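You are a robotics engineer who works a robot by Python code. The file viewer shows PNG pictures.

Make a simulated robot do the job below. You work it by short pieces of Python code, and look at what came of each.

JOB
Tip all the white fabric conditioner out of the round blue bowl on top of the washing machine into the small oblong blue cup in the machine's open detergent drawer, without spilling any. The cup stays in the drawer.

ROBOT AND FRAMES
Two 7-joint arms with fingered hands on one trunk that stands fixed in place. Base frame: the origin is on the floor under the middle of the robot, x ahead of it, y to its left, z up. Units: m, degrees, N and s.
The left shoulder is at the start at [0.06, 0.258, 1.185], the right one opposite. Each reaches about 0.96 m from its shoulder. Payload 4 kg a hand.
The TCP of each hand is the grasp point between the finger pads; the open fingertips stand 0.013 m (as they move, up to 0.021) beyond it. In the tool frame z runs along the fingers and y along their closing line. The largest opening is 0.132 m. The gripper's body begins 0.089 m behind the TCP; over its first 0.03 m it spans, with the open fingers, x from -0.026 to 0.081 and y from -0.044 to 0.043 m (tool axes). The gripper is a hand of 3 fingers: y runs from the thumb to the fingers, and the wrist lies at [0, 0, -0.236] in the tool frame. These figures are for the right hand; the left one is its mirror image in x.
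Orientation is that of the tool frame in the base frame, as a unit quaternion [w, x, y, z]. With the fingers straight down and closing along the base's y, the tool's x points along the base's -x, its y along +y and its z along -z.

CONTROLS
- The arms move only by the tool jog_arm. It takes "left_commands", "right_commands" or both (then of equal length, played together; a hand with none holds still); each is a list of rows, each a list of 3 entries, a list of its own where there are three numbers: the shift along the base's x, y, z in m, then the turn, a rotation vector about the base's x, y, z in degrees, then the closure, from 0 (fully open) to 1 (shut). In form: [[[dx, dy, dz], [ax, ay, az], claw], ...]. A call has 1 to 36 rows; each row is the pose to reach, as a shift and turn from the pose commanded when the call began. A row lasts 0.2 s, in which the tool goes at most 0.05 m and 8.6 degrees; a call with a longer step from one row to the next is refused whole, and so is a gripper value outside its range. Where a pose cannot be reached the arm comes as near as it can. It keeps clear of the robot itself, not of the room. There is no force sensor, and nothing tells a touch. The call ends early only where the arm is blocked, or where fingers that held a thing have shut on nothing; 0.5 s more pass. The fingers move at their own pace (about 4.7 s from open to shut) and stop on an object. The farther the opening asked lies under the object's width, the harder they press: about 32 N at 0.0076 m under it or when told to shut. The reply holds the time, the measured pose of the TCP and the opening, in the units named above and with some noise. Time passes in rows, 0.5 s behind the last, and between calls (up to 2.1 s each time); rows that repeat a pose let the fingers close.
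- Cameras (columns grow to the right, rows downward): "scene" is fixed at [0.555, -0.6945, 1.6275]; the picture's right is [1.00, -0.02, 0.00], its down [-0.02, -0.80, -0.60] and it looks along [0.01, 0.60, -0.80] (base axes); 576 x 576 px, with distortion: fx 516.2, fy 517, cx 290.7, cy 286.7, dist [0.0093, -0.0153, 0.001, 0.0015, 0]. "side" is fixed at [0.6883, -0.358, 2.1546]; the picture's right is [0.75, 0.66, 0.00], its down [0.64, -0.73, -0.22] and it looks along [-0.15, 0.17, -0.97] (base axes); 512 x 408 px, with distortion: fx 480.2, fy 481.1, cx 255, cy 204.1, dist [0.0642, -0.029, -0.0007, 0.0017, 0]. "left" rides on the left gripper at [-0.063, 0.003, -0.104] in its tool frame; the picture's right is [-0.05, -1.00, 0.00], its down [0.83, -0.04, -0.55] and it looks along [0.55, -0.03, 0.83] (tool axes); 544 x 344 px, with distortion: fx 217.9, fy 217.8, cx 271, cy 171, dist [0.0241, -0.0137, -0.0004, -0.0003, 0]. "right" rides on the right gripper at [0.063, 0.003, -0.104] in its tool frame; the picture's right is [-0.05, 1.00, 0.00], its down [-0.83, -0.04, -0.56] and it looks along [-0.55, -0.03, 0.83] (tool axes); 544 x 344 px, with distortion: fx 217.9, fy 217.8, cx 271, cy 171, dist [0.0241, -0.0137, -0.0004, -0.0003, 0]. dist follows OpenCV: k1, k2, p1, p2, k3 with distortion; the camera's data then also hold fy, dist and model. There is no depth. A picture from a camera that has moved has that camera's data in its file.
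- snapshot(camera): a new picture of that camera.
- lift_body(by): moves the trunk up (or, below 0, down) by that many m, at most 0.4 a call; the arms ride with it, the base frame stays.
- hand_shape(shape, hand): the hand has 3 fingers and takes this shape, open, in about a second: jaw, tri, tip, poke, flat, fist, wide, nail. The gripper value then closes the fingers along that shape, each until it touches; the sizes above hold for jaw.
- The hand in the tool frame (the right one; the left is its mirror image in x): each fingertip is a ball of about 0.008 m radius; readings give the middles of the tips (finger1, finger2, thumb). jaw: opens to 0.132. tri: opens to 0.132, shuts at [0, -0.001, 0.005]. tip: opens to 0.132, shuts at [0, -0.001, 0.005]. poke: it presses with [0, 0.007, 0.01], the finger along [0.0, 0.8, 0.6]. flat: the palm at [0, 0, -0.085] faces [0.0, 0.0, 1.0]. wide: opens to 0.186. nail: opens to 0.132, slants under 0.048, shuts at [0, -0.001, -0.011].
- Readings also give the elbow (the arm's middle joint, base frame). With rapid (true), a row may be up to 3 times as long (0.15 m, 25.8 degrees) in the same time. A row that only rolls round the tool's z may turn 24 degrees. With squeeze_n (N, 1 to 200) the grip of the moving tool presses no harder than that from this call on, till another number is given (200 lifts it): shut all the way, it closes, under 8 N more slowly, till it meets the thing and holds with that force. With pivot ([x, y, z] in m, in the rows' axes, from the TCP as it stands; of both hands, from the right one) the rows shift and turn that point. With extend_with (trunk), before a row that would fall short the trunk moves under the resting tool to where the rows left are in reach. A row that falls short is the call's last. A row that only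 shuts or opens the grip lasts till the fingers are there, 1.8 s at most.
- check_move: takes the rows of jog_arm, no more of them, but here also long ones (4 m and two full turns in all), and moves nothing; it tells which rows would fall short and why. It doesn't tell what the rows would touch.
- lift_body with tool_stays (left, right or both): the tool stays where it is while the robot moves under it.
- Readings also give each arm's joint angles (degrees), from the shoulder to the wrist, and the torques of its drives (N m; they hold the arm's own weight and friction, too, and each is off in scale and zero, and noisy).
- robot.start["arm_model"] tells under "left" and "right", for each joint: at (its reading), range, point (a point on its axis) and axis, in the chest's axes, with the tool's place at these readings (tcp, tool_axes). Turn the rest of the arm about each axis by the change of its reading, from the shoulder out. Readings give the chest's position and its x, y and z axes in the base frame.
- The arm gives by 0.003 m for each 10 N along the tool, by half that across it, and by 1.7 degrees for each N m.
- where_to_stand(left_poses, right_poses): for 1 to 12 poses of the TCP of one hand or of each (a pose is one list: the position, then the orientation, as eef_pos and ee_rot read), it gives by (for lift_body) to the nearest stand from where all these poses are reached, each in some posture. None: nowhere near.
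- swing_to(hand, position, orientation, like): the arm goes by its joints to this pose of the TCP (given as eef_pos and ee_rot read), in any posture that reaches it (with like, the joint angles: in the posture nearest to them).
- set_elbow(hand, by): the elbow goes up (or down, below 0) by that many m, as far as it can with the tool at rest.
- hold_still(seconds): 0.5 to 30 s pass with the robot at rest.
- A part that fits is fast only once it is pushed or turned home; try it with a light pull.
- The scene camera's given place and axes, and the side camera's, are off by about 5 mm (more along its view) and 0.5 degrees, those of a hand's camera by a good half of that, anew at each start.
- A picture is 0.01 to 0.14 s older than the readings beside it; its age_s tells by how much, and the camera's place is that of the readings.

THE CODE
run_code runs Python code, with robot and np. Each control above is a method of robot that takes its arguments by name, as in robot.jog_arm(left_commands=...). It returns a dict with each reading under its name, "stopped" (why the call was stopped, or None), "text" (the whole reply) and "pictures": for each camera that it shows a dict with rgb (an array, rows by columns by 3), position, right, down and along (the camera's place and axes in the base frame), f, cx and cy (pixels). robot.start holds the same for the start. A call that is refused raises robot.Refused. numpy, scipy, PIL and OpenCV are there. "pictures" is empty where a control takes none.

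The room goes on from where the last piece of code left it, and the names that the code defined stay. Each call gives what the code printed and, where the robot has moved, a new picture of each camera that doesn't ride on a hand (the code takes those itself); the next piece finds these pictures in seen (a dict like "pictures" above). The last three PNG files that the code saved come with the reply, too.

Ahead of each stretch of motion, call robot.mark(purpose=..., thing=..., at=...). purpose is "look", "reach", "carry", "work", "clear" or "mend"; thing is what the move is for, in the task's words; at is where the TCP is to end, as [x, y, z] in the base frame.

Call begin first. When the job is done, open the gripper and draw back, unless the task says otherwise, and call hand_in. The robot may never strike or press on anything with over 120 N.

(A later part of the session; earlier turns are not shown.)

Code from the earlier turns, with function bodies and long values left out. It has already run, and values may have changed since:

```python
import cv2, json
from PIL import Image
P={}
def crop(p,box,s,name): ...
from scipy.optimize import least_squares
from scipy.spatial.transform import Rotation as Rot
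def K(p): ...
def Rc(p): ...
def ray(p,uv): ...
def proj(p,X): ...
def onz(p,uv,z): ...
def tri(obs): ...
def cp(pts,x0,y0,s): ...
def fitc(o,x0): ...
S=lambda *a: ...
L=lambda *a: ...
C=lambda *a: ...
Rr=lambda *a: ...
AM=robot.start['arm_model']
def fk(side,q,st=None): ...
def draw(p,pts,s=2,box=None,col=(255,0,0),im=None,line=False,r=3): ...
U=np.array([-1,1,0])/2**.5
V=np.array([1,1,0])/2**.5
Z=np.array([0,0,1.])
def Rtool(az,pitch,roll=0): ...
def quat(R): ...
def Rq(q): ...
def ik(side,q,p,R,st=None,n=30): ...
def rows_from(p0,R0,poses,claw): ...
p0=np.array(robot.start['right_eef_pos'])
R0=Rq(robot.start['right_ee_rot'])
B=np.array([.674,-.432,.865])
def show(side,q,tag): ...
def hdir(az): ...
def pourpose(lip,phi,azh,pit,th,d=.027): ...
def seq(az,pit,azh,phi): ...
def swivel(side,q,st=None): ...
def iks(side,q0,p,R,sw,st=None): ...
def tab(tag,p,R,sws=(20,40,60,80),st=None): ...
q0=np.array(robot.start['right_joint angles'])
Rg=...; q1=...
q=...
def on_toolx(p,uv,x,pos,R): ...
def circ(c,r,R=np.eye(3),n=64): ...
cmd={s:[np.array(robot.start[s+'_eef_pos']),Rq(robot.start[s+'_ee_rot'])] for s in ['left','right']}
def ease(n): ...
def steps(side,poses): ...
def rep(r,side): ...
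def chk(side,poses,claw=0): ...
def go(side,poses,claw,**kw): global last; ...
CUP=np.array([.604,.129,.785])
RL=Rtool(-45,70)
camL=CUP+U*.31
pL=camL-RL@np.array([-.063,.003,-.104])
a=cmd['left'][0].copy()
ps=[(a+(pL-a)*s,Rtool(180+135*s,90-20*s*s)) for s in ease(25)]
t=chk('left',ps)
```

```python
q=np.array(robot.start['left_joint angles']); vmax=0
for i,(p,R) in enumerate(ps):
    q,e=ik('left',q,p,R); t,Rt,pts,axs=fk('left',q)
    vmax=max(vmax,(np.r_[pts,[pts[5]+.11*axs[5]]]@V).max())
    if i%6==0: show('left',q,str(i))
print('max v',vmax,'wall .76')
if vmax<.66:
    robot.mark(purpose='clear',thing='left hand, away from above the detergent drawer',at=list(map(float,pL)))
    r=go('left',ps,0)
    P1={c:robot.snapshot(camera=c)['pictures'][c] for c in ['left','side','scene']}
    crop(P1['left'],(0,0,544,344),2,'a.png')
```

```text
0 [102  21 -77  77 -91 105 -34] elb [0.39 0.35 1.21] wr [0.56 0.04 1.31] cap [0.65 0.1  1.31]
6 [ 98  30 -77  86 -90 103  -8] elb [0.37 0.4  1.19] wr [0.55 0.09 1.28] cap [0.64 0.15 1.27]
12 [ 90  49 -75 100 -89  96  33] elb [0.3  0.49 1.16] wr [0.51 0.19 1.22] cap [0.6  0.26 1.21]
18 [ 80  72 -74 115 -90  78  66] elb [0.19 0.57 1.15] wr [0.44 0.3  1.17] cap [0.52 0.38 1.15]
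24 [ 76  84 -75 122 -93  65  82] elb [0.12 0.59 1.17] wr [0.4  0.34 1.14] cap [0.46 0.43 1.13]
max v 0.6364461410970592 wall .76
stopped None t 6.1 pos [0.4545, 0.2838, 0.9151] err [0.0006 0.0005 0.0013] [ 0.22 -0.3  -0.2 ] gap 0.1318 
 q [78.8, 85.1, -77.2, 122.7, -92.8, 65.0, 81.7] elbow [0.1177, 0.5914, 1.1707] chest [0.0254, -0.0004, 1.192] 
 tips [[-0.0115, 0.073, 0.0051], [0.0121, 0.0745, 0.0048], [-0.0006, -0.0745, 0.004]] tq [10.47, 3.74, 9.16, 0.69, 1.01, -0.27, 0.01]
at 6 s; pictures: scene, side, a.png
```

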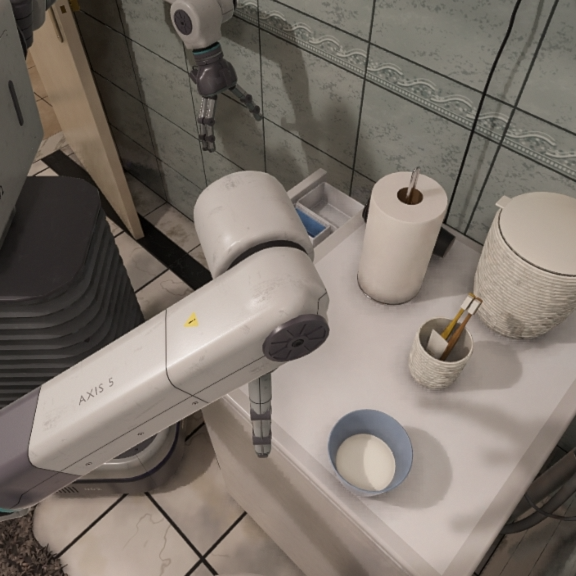

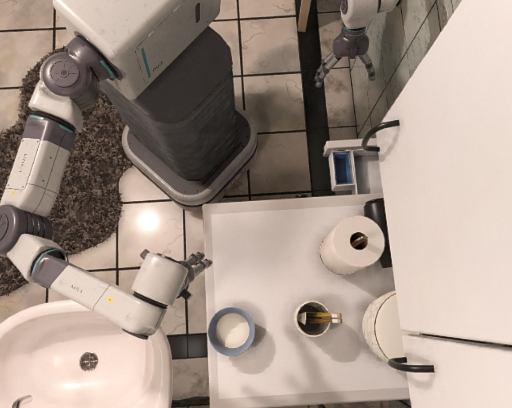

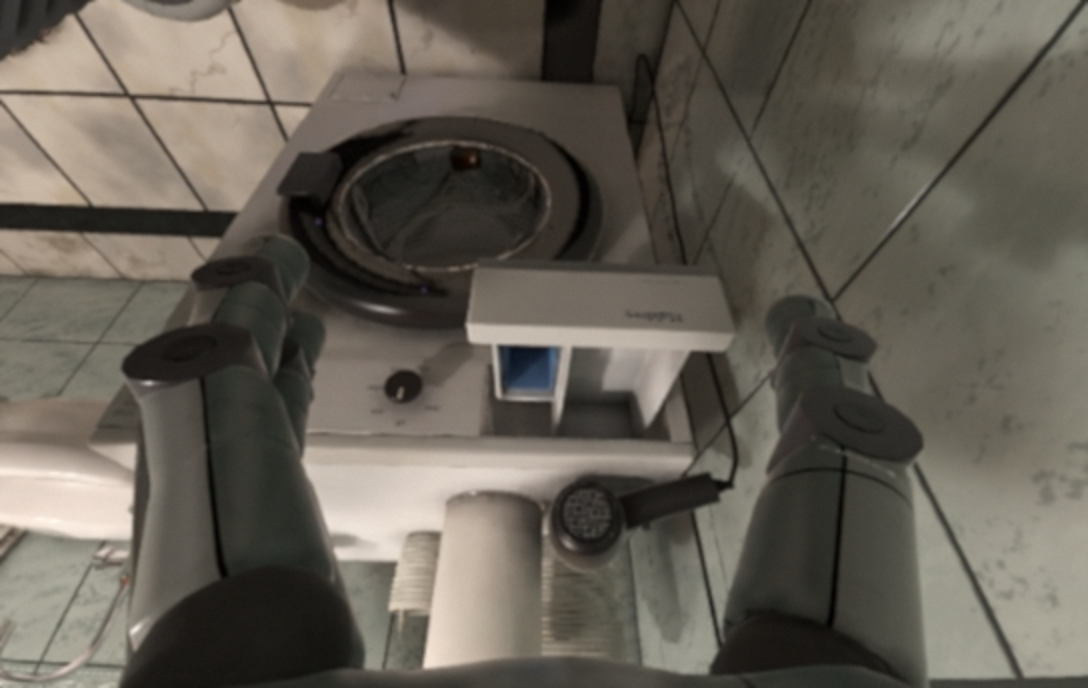

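```python
B=np.array([.6745,-.432,.860]); Rg=Rtool(15,25); pre=B-Rg[:,2]*.115+Z*.012
q0=np.array(last['right_joint angles']); a=cmd['right'][0].copy()
for mid,az,pit,rl in [([.58,-.44,1.0],12,40,-150),([.58,-.45,.99],10,32,-140),([.575,-.45,.98],10,30,-150)]:
    mid=np.array(mid)
    ps=[(a+(mid-a)*s,Rtool(az*s,90+(pit-90)*s,-180+(rl+180)*s)) for s in ease(14)]
    q=q0.copy()
    for p,R in ps: q,e=ik('right',q,p,R)
    show('right',q,'mid'); print(steps('right',ps),chk('right',ps).split('\n')[0])
    q1,e=iks('right',[0,45,20,100,80,-45,50],pre,Rg,50); print('pre',pre,q1,e)
    for s in np.linspace(0,1,11):
        t,Rt,pts,axs=fk('right',q+(q1-q)*s)
        low=min((t+Rt@x)[2] for x in np.array([[0,.084,0],[0,-.084,0],[.085,0,-.1]]))
        print(f'{s:.1f}',t.round(3),'z',Rt[:,2].round(2),'elb',pts[3].round(2),'wr',pts[5].round(2),'cap',(pts[5]-.11*axs[5]).round(2),round(low,3))
```

```text
mid [ 67  97 -66 111 -92  32 124] elb [ 0.05 -0.6   1.2 ] wr [ 0.4  -0.48  1.15] cap [ 0.43 -0.58  1.16]
(np.float64(0.011588171265863454), np.float64(5.735800754529433)) every row is in reach
pre [ 0.5738 -0.459   0.9206] [-13.8292  41.1893  20.4548 125.1162  54.2241 -41.5802  82.503 ] 4.437559614296563e-16
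0.0 [ 0.58 -0.44  1.  ] z [ 0.75  0.16 -0.64] elb [ 0.05 -0.6   1.2 ] wr [ 0.4  -0.48  1.15] cap [ 0.43 -0.58  1.16] 0.968
0.1 [ 0.6   -0.343  1.042] z [ 0.76  0.4  -0.51] elb [ 0.08 -0.6   1.19] wr [ 0.42 -0.44  1.16] cap [ 0.45 -0.54  1.13] 0.99
0.2 [ 0.61  -0.276  1.092] z [ 0.76  0.56 -0.33] elb [ 0.11 -0.6   1.17] wr [ 0.43 -0.41  1.17] cap [ 0.47 -0.49  1.11] 1.024
0.3 [ 0.621 -0.244  1.142] z [ 0.77  0.62 -0.13] elb [ 0.12 -0.59  1.14] wr [ 0.44 -0.39  1.17] cap [ 0.47 -0.45  1.09] 1.062
0.4 [ 0.635 -0.247  1.178] z [0.81 0.59 0.02] elb [ 0.13 -0.58  1.1 ] wr [ 0.44 -0.39  1.17] cap [ 0.47 -0.41  1.07] 1.094
0.5 [ 0.651 -0.277  1.189] z [0.87 0.49 0.11] elb [ 0.13 -0.57  1.07] wr [ 0.45 -0.39  1.16] cap [ 0.46 -0.39  1.05] 1.108
0.6 [ 0.665 -0.323  1.171] z [0.93 0.36 0.1 ] elb [ 0.12 -0.56  1.04] wr [ 0.45 -0.41  1.15] cap [ 0.44 -0.37  1.05] 1.099
0.7 [ 0.668 -0.373  1.125] z [0.97 0.25 0.01] elb [ 0.1  -0.55  1.  ] wr [ 0.44 -0.43  1.12] cap [ 0.42 -0.36  1.04] 1.067
0.8 [ 0.655 -0.415  1.059] z [ 0.97  0.19 -0.14] elb [ 0.07 -0.53  0.98] wr [ 0.43 -0.46  1.09] cap [ 0.4  -0.37  1.04] 1.019
0.9 [ 0.623 -0.444  0.987] z [ 0.94  0.18 -0.29] elb [ 0.03 -0.51  0.96] wr [ 0.4  -0.49  1.06] cap [ 0.38 -0.38  1.04] 0.967
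1.0 [ 0.574 -0.459  0.921] z [ 0.88  0.23 -0.42] elb [-0.01 -0.49  0.94] wr [ 0.37 -0.51  1.02] cap [ 0.34 -0.41  1.03] 0.921
mid [ 66 100 -70 112 -98  19 139] elb [ 0.04 -0.6   1.21] wr [ 0.38 -0.48  1.12] cap [ 0.41 -0.59  1.13]
(np.float64(0.012724626610837434), np.float64(7.046031827284158)) every row is in reach
pre [ 0.5738 -0.459   0.9206] [-13.8292  41.1893  20.4548 125.1162  54.2241 -41.5802  82.503 ] 4.437559614296563e-16
0.0 [ 0.58 -0.45  0.99] z [ 0.84  0.15 -0.53] elb [ 0.04 -0.6   1.21] wr [ 0.38 -0.48  1.12] cap [ 0.41 -0.59  1.13] 0.944
0.1 [ 0.603 -0.359  1.032] z [ 0.84  0.35 -0.41] elb [ 0.07 -0.6   1.2 ] wr [ 0.4  -0.44  1.13] cap [ 0.44 -0.54  1.11] 0.97
0.2 [ 0.617 -0.295  1.08 ] z [ 0.84  0.48 -0.26] elb [ 0.1  -0.6   1.17] wr [ 0.42 -0.41  1.14] cap [ 0.45 -0.5   1.09] 1.005
0.3 [ 0.629 -0.263  1.125] z [ 0.85  0.52 -0.1 ] elb [ 0.11 -0.59  1.14] wr [ 0.43 -0.39  1.15] cap [ 0.46 -0.45  1.07] 1.043
0.4 [ 0.642 -0.264  1.157] z [0.87 0.49 0.01] elb [ 0.12 -0.58  1.11] wr [ 0.44 -0.38  1.15] cap [ 0.46 -0.42  1.05] 1.073
0.5 [ 0.657 -0.29   1.166] z [0.91 0.4  0.07] elb [ 0.12 -0.57  1.07] wr [ 0.44 -0.38  1.15] cap [ 0.45 -0.38  1.04] 1.087
0.6 [ 0.668 -0.33   1.148] z [0.95 0.3  0.04] elb [ 0.11 -0.56  1.04] wr [ 0.44 -0.4   1.14] cap [ 0.44 -0.36  1.04] 1.079
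0.7 [ 0.668 -0.375  1.105] z [ 0.98  0.21 -0.05] elb [ 0.1  -0.55  1.01] wr [ 0.44 -0.42  1.12] cap [ 0.42 -0.36  1.03] 1.05
0.8 [ 0.654 -0.414  1.045] z [ 0.97  0.17 -0.19] elb [ 0.07 -0.53  0.98] wr [ 0.42 -0.45  1.09] cap [ 0.4  -0.36  1.03] 1.008
0.9 [ 0.622 -0.443  0.98 ] z [ 0.93  0.18 -0.32] elb [ 0.03 -0.51  0.96] wr [ 0.4  -0.48  1.06] cap [ 0.37 -0.38  1.03] 0.961
1.0 [ 0.574 -0.459  0.921] z [ 0.88  0.23 -0.42] elb [-0.01 -0.49  0.94] wr [ 0.37 -0.51  1.02] cap [ 0.34 -0.41  1.03] 0.921
mid [  66  101  -72  113 -101   14  132] elb [ 0.04 -0.6   1.21] wr [ 0.37 -0.49  1.1 ] cap [ 0.4  -0.59  1.12]
(np.float64(0.013477478349130457), np.float64(6.810990517247653)) every row is in reach
pre [ 0.5738 -0.459   0.9206] [-13.8292  41.1893  20.4548 125.1162  54.2241 -41.5802  82.503 ] 4.437559614296563e-16
0.0 [ 0.575 -0.45   0.98 ] z [ 0.85  0.15 -0.5 ] elb [ 0.04 -0.6   1.21] wr [ 0.37 -0.49  1.1 ] cap [ 0.4  -0.59  1.12] 0.944
0.1 [ 0.599 -0.361  1.022] z [ 0.86  0.34 -0.39] elb [ 0.07 -0.6   1.2 ] wr [ 0.4  -0.44  1.11] cap [ 0.43 -0.54  1.1 ] 0.968
0.2 [ 0.614 -0.298  1.07 ] z [ 0.86  0.46 -0.24] elb [ 0.09 -0.6   1.17] wr [ 0.41 -0.41  1.13] cap [ 0.45 -0.5   1.08] 1.001
0.3 [ 0.628 -0.266  1.116] z [ 0.86  0.5  -0.1 ] elb [ 0.11 -0.59  1.14] wr [ 0.42 -0.38  1.14] cap [ 0.46 -0.45  1.06] 1.036
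0.4 [ 0.642 -0.266  1.147] z [0.89 0.46 0.01] elb [ 0.12 -0.59  1.11] wr [ 0.43 -0.37  1.14] cap [ 0.45 -0.41  1.04] 1.064
0.5 [ 0.657 -0.291  1.157] z [0.92 0.38 0.05] elb [ 0.12 -0.58  1.08] wr [ 0.44 -0.38  1.14] cap [ 0.45 -0.38  1.03] 1.076
0.6 [ 0.667 -0.331  1.14 ] z [0.96 0.28 0.02] elb [ 0.11 -0.56  1.04] wr [ 0.44 -0.4   1.14] cap [ 0.43 -0.36  1.03] 1.068
0.7 [ 0.667 -0.374  1.099] z [ 0.98  0.2  -0.07] elb [ 0.09 -0.55  1.01] wr [ 0.44 -0.42  1.12] cap [ 0.42 -0.36  1.03] 1.04
0.8 [ 0.653 -0.413  1.041] z [ 0.97  0.16 -0.2 ] elb [ 0.07 -0.53  0.98] wr [ 0.42 -0.45  1.09] cap [ 0.4  -0.36  1.03] 1.0
0.9 [ 0.621 -0.442  0.978] z [ 0.93  0.17 -0.33] elb [ 0.03 -0.51  0.96] wr [ 0.4  -0.48  1.06] cap [ 0.37 -0.38  1.03] 0.957
1.0 [ 0.574 -0.459  0.921] z [ 0.88  0.23 -0.42] elb [-0.01 -0.49  0.94] wr [ 0.37 -0.51  1.02] cap [ 0.34 -0.41  1.03] 0.921
at 6 s; pictures: scene, side
```

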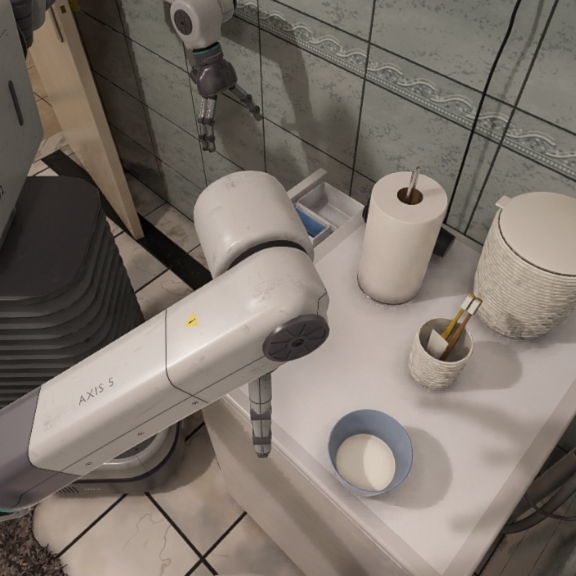

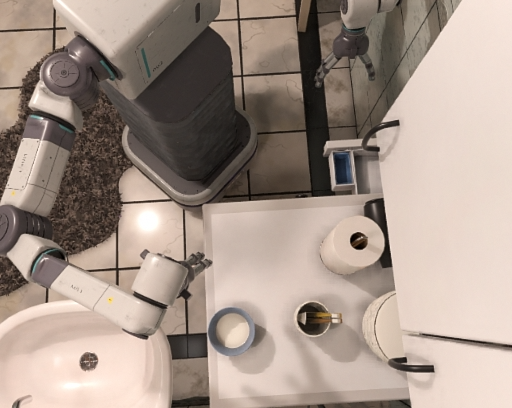

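```python
from scipy.optimize import minimize
HP=np.array([[0,.084,0.01],[0,-.084,0.01],[.085,0,-.1],[0,0,0]])
def path(qs,n=8):
    out=[]
    for a,b in zip(qs,qs[1:]):
        for s in np.linspace(0,1,n+1)[(1 if out else 0):]: out.append(fk('right',a+(b-a)*s))
    return out
def cost(qm):
    o=path([q0,qm,q1],6); T=np.array([x[0] for x in o]); W=np.array([x[2][5] for x in o])
    rot=sum(Rot.from_matrix(a[1]@b[1].T).magnitude() for a,b in zip(o,o[1:]))
    low=np.array([(x[0]+HP@x[1].T)[:,2].min() for x in o])
    return np.linalg.norm(np.diff(T,axis=0),axis=1).sum()+.5*np.linalg.norm(np.diff(W,axis=0),axis=1).sum()+.05*rot+50*(np.clip(.94-low[:-1],0,1)**2).sum()
qm0=q0+(q1-q0)*.5; qm0[4]=-70; qm0[5]=25
s=minimize(lambda x:cost(x*57.3),qm0/57.3,method='BFGS',options=dict(maxiter=40)); qm=s.x*57.3; print(qm,s.fun)
for t,Rt,pts,axs in path([q0,qm,q1]):
    print(t.round(3),'z',Rt[:,2].round(2),'elb',pts[3].round(2),'wr',pts[5].round(2),'cap',(pts[5]-.11*axs[5]).round(2),round((t+HP@Rt.T)[:,2].min(),3))
```

```text
[-10.2821 124.7856 -21.0969 118.8635 -23.0182 -26.628  215.0796] 0.7067858428010352
[ 0.525 -0.423  1.097] z [-0.  0. -1.] elb [ 0.22 -0.56  1.18] wr [ 0.53 -0.42  1.33] cap [ 0.56 -0.53  1.33] 1.087
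[ 0.535 -0.411  1.05 ] z [ 0.12  0.2  -0.97] elb [ 0.17 -0.58  1.16] wr [ 0.51 -0.46  1.28] cap [ 0.54 -0.56  1.26] 1.021
[ 0.543 -0.403  1.025] z [ 0.26  0.35 -0.9 ] elb [ 0.13 -0.59  1.16] wr [ 0.48 -0.49  1.24] cap [ 0.51 -0.59  1.21] 0.98
[ 0.553 -0.403  1.017] z [ 0.41  0.42 -0.81] elb [ 0.1  -0.6   1.18] wr [ 0.46 -0.5   1.21] cap [ 0.47 -0.6   1.17] 0.961
[ 0.566 -0.409  1.019] z [ 0.55  0.42 -0.72] elb [ 0.07 -0.6   1.21] wr [ 0.44 -0.51  1.19] cap [ 0.44 -0.61  1.14] 0.958
[ 0.582 -0.42   1.021] z [ 0.68  0.36 -0.64] elb [ 0.07 -0.59  1.25] wr [ 0.42 -0.51  1.17] cap [ 0.42 -0.6   1.12] 0.963
[ 0.598 -0.432  1.019] z [ 0.78  0.25 -0.58] elb [ 0.08 -0.58  1.29] wr [ 0.41 -0.49  1.15] cap [ 0.4  -0.58  1.1 ] 0.967
[ 0.61  -0.442  1.006] z [ 0.84  0.11 -0.53] elb [ 0.1  -0.57  1.33] wr [ 0.41 -0.47  1.13] cap [ 0.39 -0.56  1.07] 0.965
[ 0.613 -0.448  0.981] z [ 0.86 -0.05 -0.5 ] elb [ 0.15 -0.54  1.35] wr [ 0.41 -0.44  1.1 ] cap [ 0.37 -0.53  1.05] 0.951
[ 0.624 -0.438  0.982] z [ 0.87 -0.04 -0.48] elb [ 0.13 -0.57  1.3 ] wr [ 0.42 -0.43  1.1 ] cap [ 0.37 -0.49  1.02] 0.954
[ 0.63  -0.437  0.982] z [ 0.88 -0.03 -0.48] elb [ 0.11 -0.59  1.25] wr [ 0.42 -0.43  1.09] cap [ 0.37 -0.46  1.  ] 0.956
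[ 0.631 -0.441  0.978] z [ 0.88 -0.02 -0.48] elb [ 0.1  -0.6   1.19] wr [ 0.42 -0.44  1.09] cap [ 0.37 -0.43  1.  ] 0.956
[ 0.627 -0.448  0.971] z [ 0.87  0.   -0.5 ] elb [ 0.07 -0.6   1.13] wr [ 0.42 -0.45  1.09] cap [ 0.37 -0.41  1.  ] 0.952
[ 0.619 -0.455  0.959] z [ 0.86  0.04 -0.51] elb [ 0.05 -0.58  1.08] wr [ 0.42 -0.46  1.08] cap [ 0.37 -0.4   1.01] 0.944
[ 0.607 -0.459  0.946] z [ 0.86  0.1  -0.5 ] elb [ 0.03 -0.56  1.03] wr [ 0.4  -0.48  1.07] cap [ 0.37 -0.39  1.02] 0.935
[ 0.592 -0.46   0.932] z [ 0.86  0.17 -0.48] elb [ 0.01 -0.53  0.98] wr [ 0.39 -0.5   1.05] cap [ 0.36 -0.4   1.03] 0.925
[ 0.574 -0.459  0.921] z [ 0.88  0.23 -0.42] elb [-0.01 -0.49  0.94] wr [ 0.37 -0.51  1.02] cap [ 0.34 -0.41  1.03] 0.916
at 6 s; pictures: none, as the robot has not moved
```

```python
def plen(X): return np.linalg.norm(np.diff(np.array(X),axis=0),axis=1).sum()
def cost(qm):
    o=path([q0,qm,q1],6)
    rot=sum(Rot.from_matrix(a[1]@b[1].T).magnitude() for a,b in zip(o,o[1:]))
    low=np.array([(x[0]+HP@x[1].T)[:,2].min() for x in o])
    return plen([x[0] for x in o])+.5*plen([x[2][5] for x in o])+.6*plen([x[2][3] for x in o])+.05*rot+50*(np.clip(.945-low[:-1],0,1)**2).sum()
bd=np.array(AM['right']['range'])+[15,-15]; bd[1,1]=80
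s=minimize(lambda x:cost(x*57.3),qm0/57.3,method='L-BFGS-B',bounds=bd/57.3,options=dict(maxiter=60)); qm=s.x*57.3; print(qm,s.fun)
for t,Rt,pts,axs in path([q0,qm,q1]):
    print(t.round(3),'z',Rt[:,2].round(2),'elb',pts[3].round(2),'wr',pts[5].round(2),'cap',(pts[5]-.11*axs[5]).round(2),round((t+HP@Rt.T)[:,2].min(),3))
```

```text
[  2.3641  80.     -12.8371 104.5672 -30.0476   5.4609 157.    ] 1.1180361931867824
[ 0.525 -0.423  1.097] z [-0.  0. -1.] elb [ 0.22 -0.56  1.18] wr [ 0.53 -0.42  1.33] cap [ 0.56 -0.53  1.33] 1.087
[ 0.544 -0.38   1.061] z [ 0.09  0.22 -0.97] elb [ 0.2  -0.57  1.15] wr [ 0.52 -0.43  1.29] cap [ 0.56 -0.53  1.27] 1.032
[ 0.558 -0.342  1.04 ] z [ 0.17  0.42 -0.89] elb [ 0.19 -0.57  1.13] wr [ 0.52 -0.44  1.25] cap [ 0.56 -0.54  1.21] 0.994
[ 0.573 -0.315  1.033] z [ 0.27  0.59 -0.76] elb [ 0.17 -0.58  1.12] wr [ 0.51 -0.45  1.21] cap [ 0.54 -0.54  1.16] 0.971
[ 0.589 -0.302  1.034] z [ 0.39  0.69 -0.62] elb [ 0.15 -0.58  1.11] wr [ 0.5  -0.46  1.18] cap [ 0.53 -0.54  1.11] 0.962
[ 0.608 -0.306  1.036] z [ 0.52  0.71 -0.48] elb [ 0.13 -0.58  1.11] wr [ 0.49 -0.47  1.15] cap [ 0.5  -0.54  1.07] 0.961
[ 0.627 -0.326  1.033] z [ 0.66  0.66 -0.37] elb [ 0.11 -0.59  1.11] wr [ 0.47 -0.48  1.12] cap [ 0.48 -0.54  1.03] 0.962
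[ 0.643 -0.361  1.022] z [ 0.79  0.54 -0.3 ] elb [ 0.1  -0.59  1.11] wr [ 0.46 -0.49  1.09] cap [ 0.45 -0.54  0.99] 0.959
[ 0.652 -0.407  0.999] z [ 0.88  0.37 -0.29] elb [ 0.08 -0.59  1.12] wr [ 0.44 -0.49  1.07] cap [ 0.42 -0.53  0.97] 0.948
[ 0.661 -0.416  1.021] z [ 0.93  0.31 -0.2 ] elb [ 0.08 -0.59  1.09] wr [ 0.44 -0.49  1.07] cap [ 0.42 -0.5   0.96] 0.975
[ 0.664 -0.433  1.032] z [ 0.96  0.24 -0.15] elb [ 0.07 -0.58  1.06] wr [ 0.44 -0.49  1.07] cap [ 0.42 -0.47  0.96] 0.991
[ 0.662 -0.454  1.029] z [ 0.97  0.16 -0.15] elb [ 0.06 -0.57  1.04] wr [ 0.43 -0.49  1.06] cap [ 0.41 -0.44  0.97] 0.994
[ 0.653 -0.472  1.014] z [ 0.98  0.11 -0.19] elb [ 0.05 -0.56  1.02] wr [ 0.42 -0.5   1.06] cap [ 0.4  -0.43  0.98] 0.986
[ 0.64  -0.483  0.992] z [ 0.96  0.08 -0.25] elb [ 0.04 -0.54  1.  ] wr [ 0.41 -0.5   1.05] cap [ 0.39 -0.41  0.99] 0.97
[ 0.622 -0.485  0.966] z [ 0.94  0.1  -0.32] elb [ 0.02 -0.53  0.98] wr [ 0.4  -0.51  1.04] cap [ 0.38 -0.41  1.  ] 0.95
[ 0.599 -0.476  0.941] z [ 0.91  0.15 -0.38] elb [ 0.01 -0.51  0.96] wr [ 0.38 -0.51  1.03] cap [ 0.36 -0.4   1.02] 0.93
[ 0.574 -0.459  0.921] z [ 0.88  0.23 -0.42] elb [-0.01 -0.49  0.94] wr [ 0.37 -0.51  1.02] cap [ 0.34 -0.41  1.03] 0.916
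at 6 s; pictures: none, as the robot has not moved
```

```python
t,Rm,_,_=fk('right',[5,78,-14,106,-34,12,148])
pm=np.array([.635,-.42,1.03])
qm,e=ik('right',[5,78,-14,106,-34,12,148],pm,Rm); print(qm,e)
o=path([q0,qm,q1])
for t,Rt,pts,axs in o:
    print(t.round(3),'z',Rt[:,2].round(2),'elb',pts[3].round(2),'wr',pts[5].round(2),'cap',(pts[5]-.11*axs[5]).round(2),round((t+HP@Rt.T)[:,2].min(),3))
if min((x[0]+HP@x[1].T)[:,2].min() for x in o[:12])>.96 and abs(qm[6])<165:
    robot.mark(purpose='reach',thing='round blue bowl',at=list(map(float,B)))
    pm_=pm+np.array([.005,-.001,-.003])
    last=robot.swing_to(hand='right',position=list(map(float,pm_)),orientation=list(map(float,quat(Rm))),like=list(map(float,qm)))
    cmd['right']=[pm_,Rm]; rep(last,'right')
    for t,Rt,pts,axs in path([np.array(last['right_joint angles']),q1]):
        print(t.round(3),'elb',pts[3].round(2),'cap',(pts[5]-.11*axs[5]).round(2),round((t+HP@Rt.T)[:,2].min(),3))
    P2={c:robot.snapshot(camera=c)['pictures'][c] for c in ['right','side','scene']}
    crop(P2['right'],(0,0,544,344),2,'a.png')
```

```text
[-10.5324  79.0474   5.5877 101.3681 -29.8649  20.7441 145.5966] 3.344459720379001e-05
[ 0.525 -0.423  1.097] z [-0.  0. -1.] elb [ 0.22 -0.56  1.18] wr [ 0.53 -0.42  1.33] cap [ 0.56 -0.53  1.33] 1.087
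[ 0.538 -0.385  1.062] z [ 0.06  0.22 -0.97] elb [ 0.2  -0.57  1.15] wr [ 0.52 -0.44  1.29] cap [ 0.56 -0.54  1.27] 1.033
[ 0.548 -0.353  1.043] z [ 0.13  0.43 -0.89] elb [ 0.18 -0.57  1.13] wr [ 0.52 -0.45  1.25] cap [ 0.55 -0.55  1.21] 0.996
[ 0.559 -0.331  1.036] z [ 0.22  0.59 -0.77] elb [ 0.16 -0.58  1.11] wr [ 0.51 -0.47  1.22] cap [ 0.54 -0.56  1.16] 0.975
[ 0.572 -0.323  1.038] z [ 0.33  0.7  -0.64] elb [ 0.14 -0.58  1.1 ] wr [ 0.49 -0.49  1.19] cap [ 0.52 -0.57  1.12] 0.967
[ 0.588 -0.33   1.042] z [ 0.45  0.73 -0.5 ] elb [ 0.12 -0.58  1.1 ] wr [ 0.48 -0.5   1.16] cap [ 0.5  -0.57  1.08] 0.967
[ 0.605 -0.35   1.045] z [ 0.59  0.71 -0.39] elb [ 0.1  -0.59  1.1 ] wr [ 0.47 -0.52  1.14] cap [ 0.47 -0.57  1.04] 0.97
[ 0.622 -0.381  1.042] z [ 0.71  0.62 -0.32] elb [ 0.08 -0.59  1.11] wr [ 0.45 -0.53  1.12] cap [ 0.45 -0.57  1.02] 0.972
[ 0.635 -0.42   1.03 ] z [ 0.82  0.49 -0.28] elb [ 0.07 -0.59  1.12] wr [ 0.44 -0.54  1.1 ] cap [ 0.43 -0.57  0.99] 0.969
[ 0.645 -0.437  1.057] z [ 0.9   0.42 -0.15] elb [ 0.06 -0.59  1.09] wr [ 0.43 -0.54  1.09] cap [ 0.42 -0.54  0.98] 1.0
[ 0.65  -0.463  1.069] z [ 0.95  0.31 -0.07] elb [ 0.05 -0.58  1.07] wr [ 0.43 -0.54  1.09] cap [ 0.41 -0.51  0.98] 1.019
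[ 0.648 -0.49   1.065] z [ 0.98  0.2  -0.05] elb [ 0.04 -0.57  1.04] wr [ 0.42 -0.54  1.08] cap [ 0.4  -0.49  0.98] 1.022
[ 0.641 -0.511  1.046] z [ 0.99  0.11 -0.09] elb [ 0.03 -0.56  1.02] wr [ 0.41 -0.54  1.07] cap [ 0.39 -0.46  0.98] 1.011
[ 0.63  -0.521  1.016] z [ 0.98  0.06 -0.17] elb [ 0.02 -0.54  1.  ] wr [ 0.4  -0.53  1.06] cap [ 0.38 -0.44  0.99] 0.988
[ 0.615 -0.516  0.981] z [ 0.96  0.06 -0.26] elb [ 0.01 -0.53  0.98] wr [ 0.39 -0.53  1.04] cap [ 0.37 -0.43  1.01] 0.961
[ 0.596 -0.494  0.948] z [ 0.93  0.12 -0.36] elb [ 0.   -0.51  0.96] wr [ 0.38 -0.52  1.03] cap [ 0.36 -0.42  1.02] 0.935
[ 0.574 -0.459  0.921] z [ 0.88  0.23 -0.42] elb [-0.01 -0.49  0.94] wr [ 0.37 -0.51  1.02] cap [ 0.34 -0.41  1.03] 0.916
stopped None t 11.1 pos [0.6389, -0.42, 1.0268] err [-0.0011  0.001  -0.0002] [0.08 0.29 0.1 ] gap 0.1319 
 q [-9.8, 79.7, 4.1, 101.1, -27.2, 20.6, 143.4] elbow [0.07, -0.5929, 1.1182] chest [0.0235, -0.0005, 1.1921] 
 tips [[0.0124, 0.0737, 0.0059], [-0.0121, 0.0736, 0.0048], [0.0002, -0.0749, 0.0045]] tq [9.91, 15.7, 10.01, 2.23, 0.73, -0.23, -0.09]
[ 0.637 -0.421  1.028] elb [ 0.07 -0.59  1.12] cap [ 0.43 -0.57  0.99] 0.967
[ 0.647 -0.438  1.054] elb [ 0.06 -0.59  1.09] cap [ 0.42 -0.54  0.98] 0.997
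[ 0.651 -0.463  1.065] elb [ 0.05 -0.58  1.07] cap [ 0.41 -0.51  0.98] 1.014
[ 0.65  -0.489  1.06 ] elb [ 0.04 -0.57  1.05] cap [ 0.4  -0.49  0.98] 1.017
[ 0.643 -0.509  1.041] elb [ 0.03 -0.56  1.02] cap [ 0.39 -0.46  0.98] 1.006
[ 0.632 -0.518  1.012] elb [ 0.02 -0.54  1.  ] cap [ 0.38 -0.44  0.99] 0.985
[ 0.616 -0.513  0.979] elb [ 0.01 -0.53  0.98] cap [ 0.37 -0.43  1.01] 0.959
[ 0.597 -0.493  0.946] elb [ 0.   -0.51  0.96] cap [ 0.36 -0.42  1.02] 0.934
[ 0.574 -0.459  0.921] elb [-0.01 -0.49  0.94] cap [ 0.34 -0.41  1.03] 0.916
at 11 s; pictures: scene, side, a.png
```

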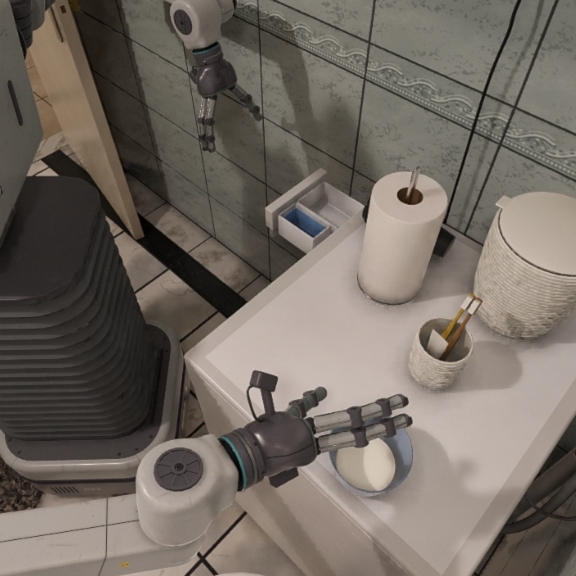

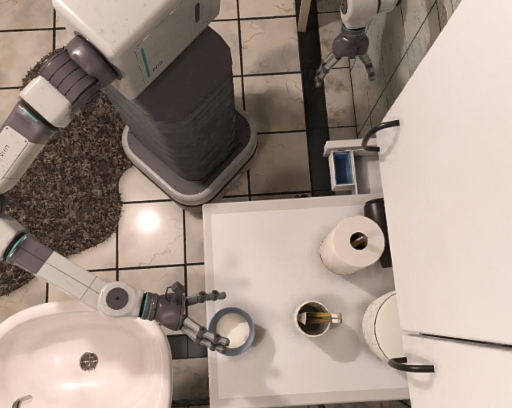

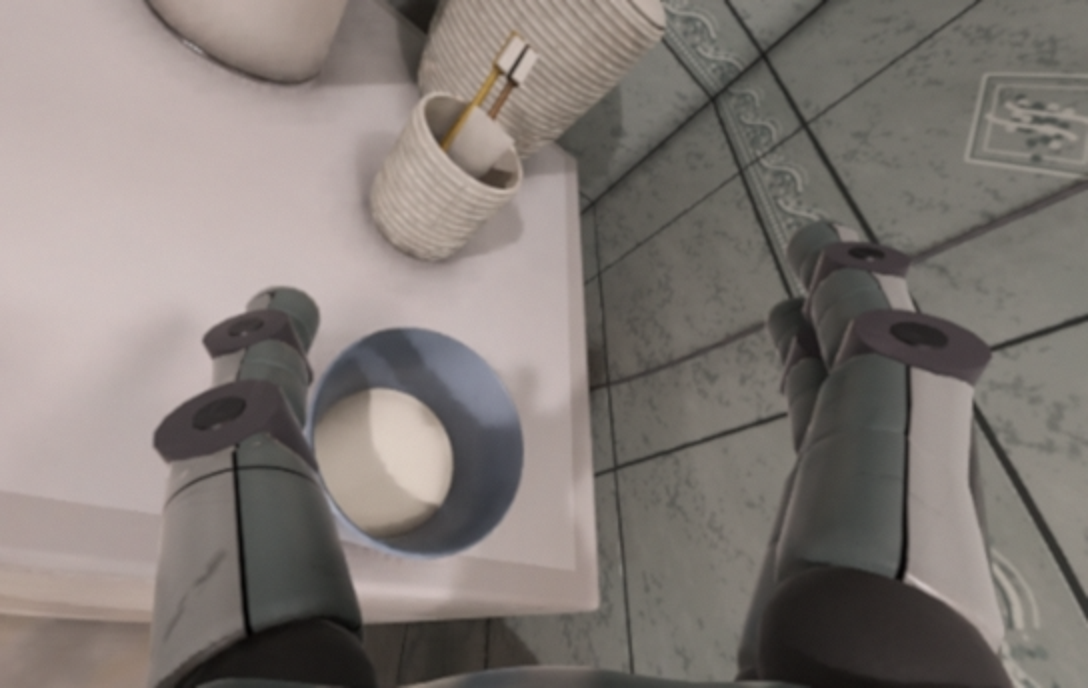

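```python
last=robot.swing_to(hand='right',position=list(map(float,pre)),orientation=list(map(float,quat(Rg))),like=list(map(float,q1)))
cmd['right']=[pre.copy(),Rg.copy()]; rep(last,'right')
P3={c:robot.snapshot(camera=c)['pictures'][c] for c in ['right','side','scene','left']}; S3=last
im=None
for z,r in [(.8913,.0609),(.837,.045),(.818,.045)]:
    im=draw(P3['right'],circ([.6748,-.4322,z],r),2,im=im,line=True)
Image.fromarray(im).save('a.png')
crop(P3['right'],(170,60,370,220),5,'b.png')
```

```text
stopped None t 14.2 pos [0.5738, -0.4587, 0.9201] err [-0.      0.0003 -0.0005] [-0.33  0.01  0.06] gap 0.1319 
 q [-15.3, 42.3, 21.1, 125.7, 54.4, -40.5, 83.2] elbow [-0.0094, -0.4944, 0.9502] chest [0.024, 0.0005, 1.1901] 
 tips [[0.0124, 0.0737, 0.0059], [-0.0121, 0.0736, 0.0048], [0.0002, -0.0749, 0.0045]] tq [5.71, 12.27, 7.08, 6.85, -0.56, 0.74, -0.15]
at 14 s; pictures: scene, side, a.png, b.png
```

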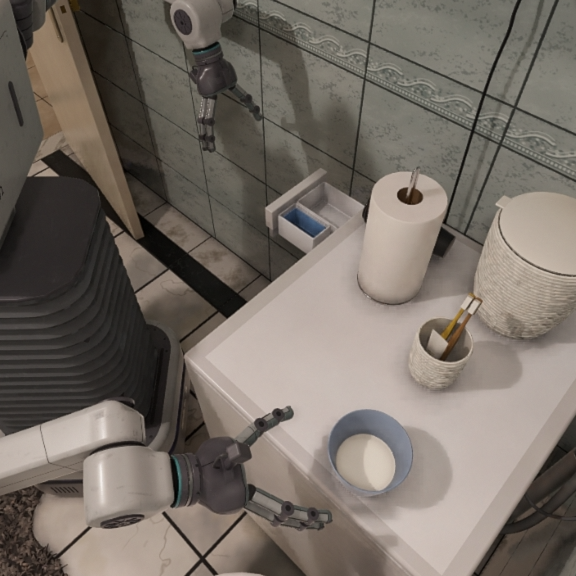

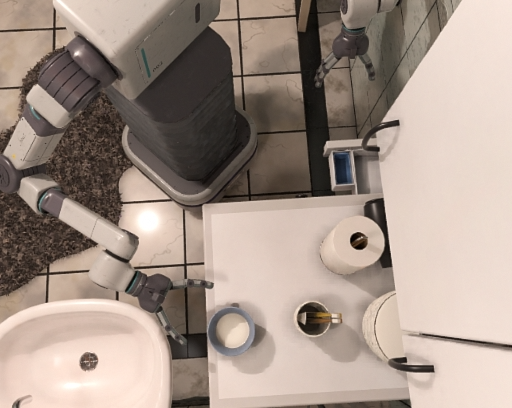

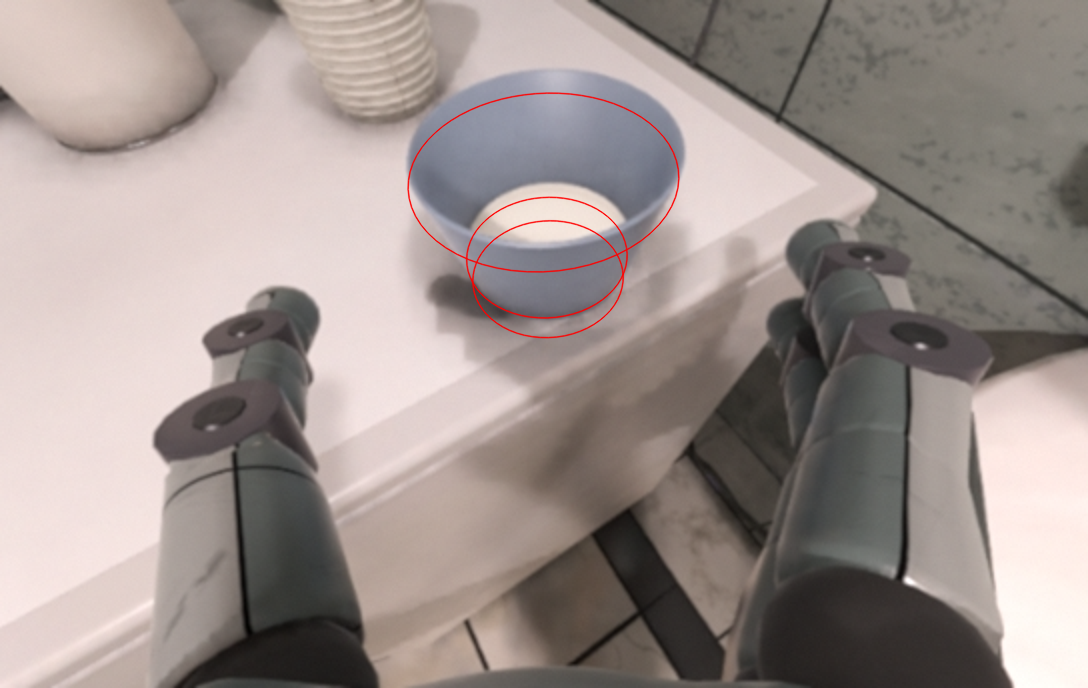

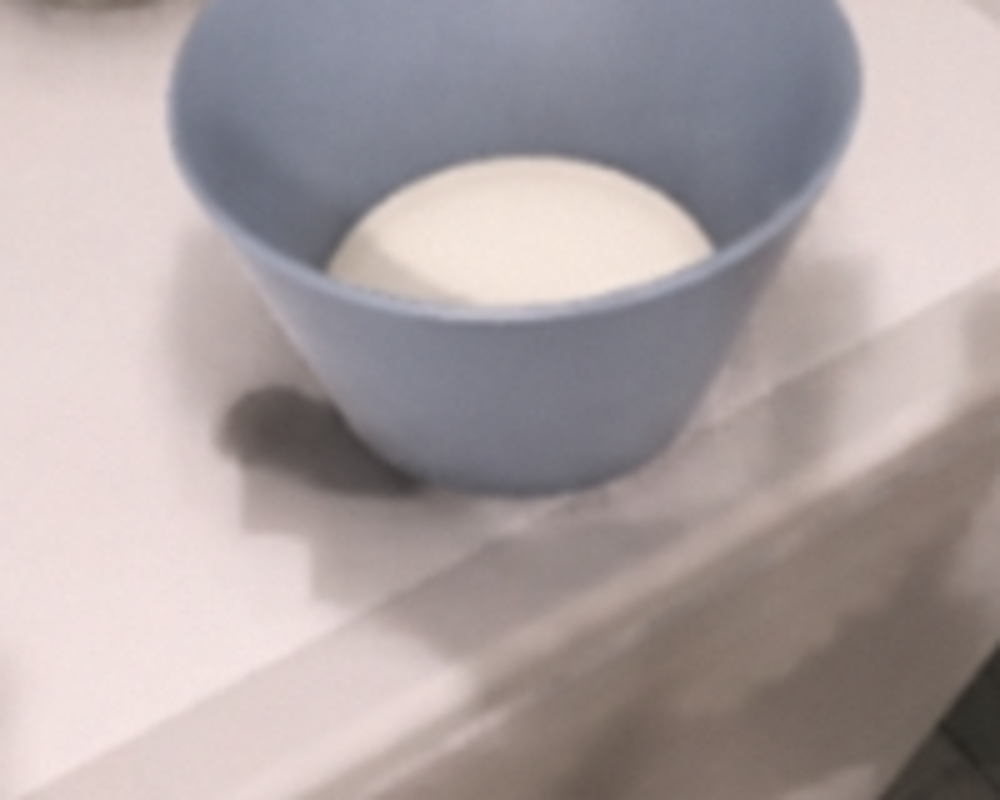

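```python
crop(P3['scene'],(255,155,375,275),8,'a.png')
crop(P3['side'],(310,130,410,210),10,'b.png')
crop(P3['left'],(220,120,380,240),7,'c.png')
print(P3['left']['position'],P1['left']['position'],S3['left_eef_pos'])
```

```text
[0.3839 0.3481 0.9909] [0.3839 0.3486 0.9906] [0.4535, 0.283, 0.9167]
at 14 s; pictures: a.png, b.png, c.png
```

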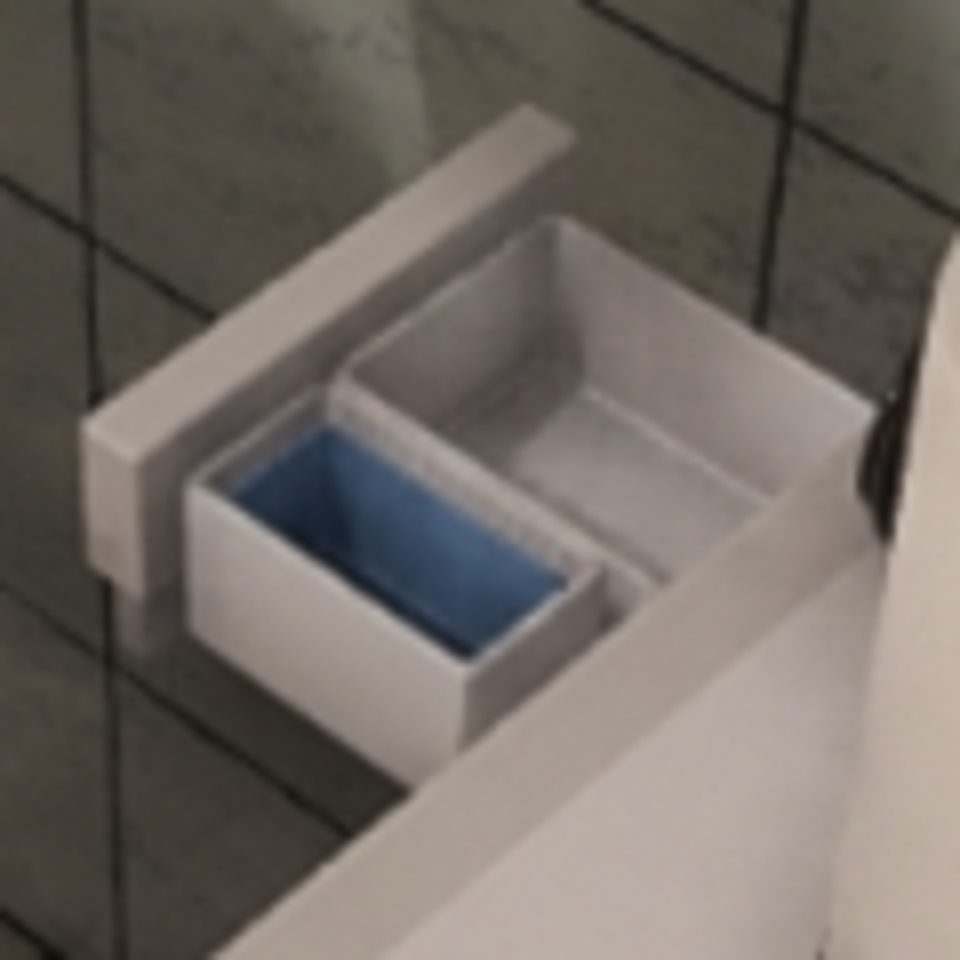

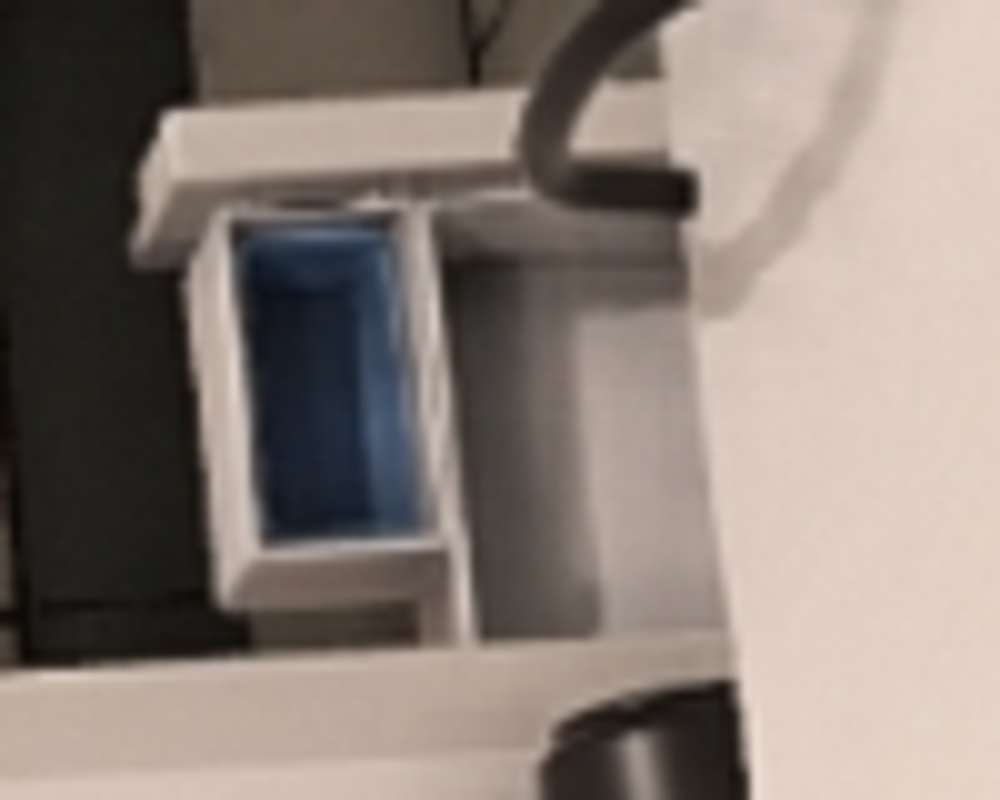

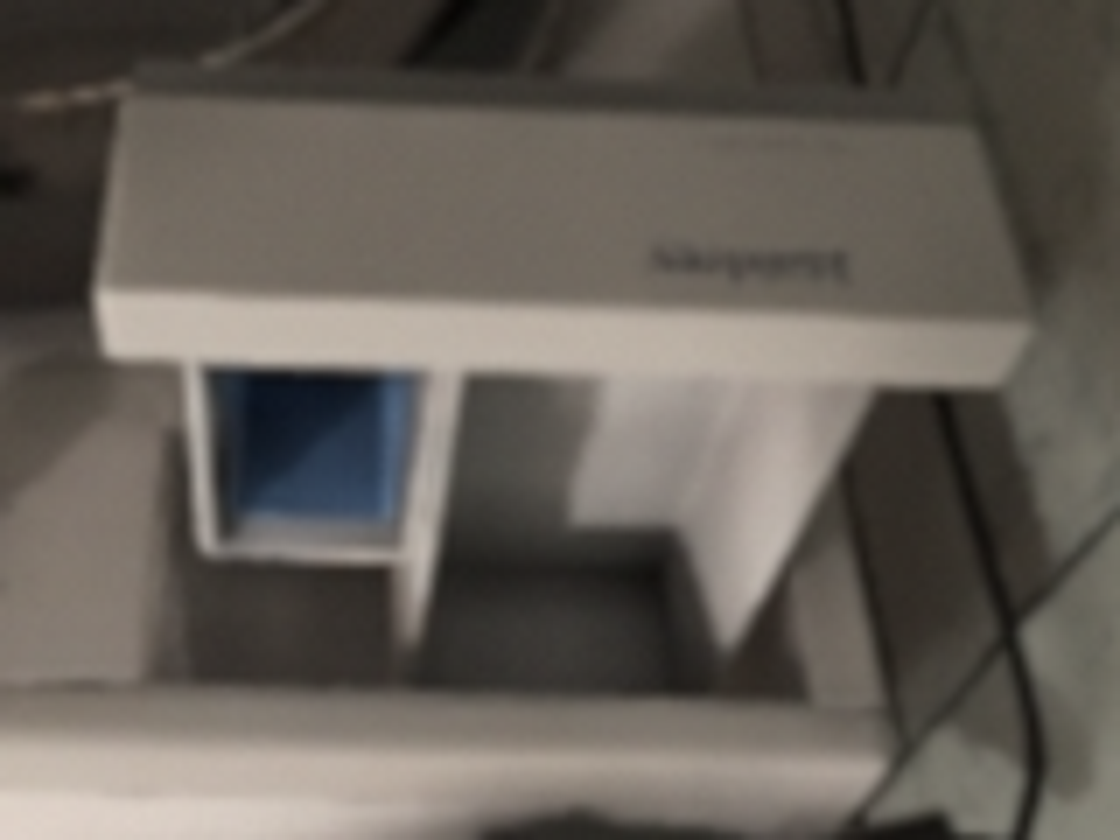

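```python
def tips(S,side): return np.array(S[side+'_fingertips'])@Rq(S[side+'_ee_rot']).T+S[side+'_eef_pos']
S2={'right_fingertips':S3['right_fingertips'],'right_eef_pos':[0.6389,-0.42,1.0268],'right_ee_rot':quat(Rot.from_rotvec(np.radians([.08,.29,.1])).as_matrix()@Rm)}
tiles=[];TT=[]
for c in ['scene','side']:
    for PP,SS,sd in [(P3,S3,'left'),(P3,S3,'right'),(P2,S2,'right'),(P,robot.start,'left'),(P,robot.start,'right')]:
        for k,X in enumerate(tips(SS,sd)):
            uv=proj(PP[c],X); M=np.array([[1/6,0,uv[0]-100/6],[0,1/6,uv[1]-100/6]])
            im=cv2.warpAffine(PP[c]['rgb'],M,(200,200),flags=cv2.INTER_CUBIC|cv2.WARP_INVERSE_MAP)
            rr=.008*PP[c]['f']/((X-PP[c]['position'])@PP[c]['along'])*6
            cv2.circle(im,(100,100),int(rr),(255,0,0),1); cv2.putText(im,str(len(TT)),(2,14),0,.5,(255,255,0),1)
            tiles.append(im);TT.append((c,X,uv))
for n,o in [('a.png',0),('b.png',15)]:
    Image.fromarray(np.vstack([np.hstack([tiles[o+j*3+i] for j in range(5)]) for i in range(3)])).save(n)
```

```text
at 14 s; pictures: a.png, b.png
```

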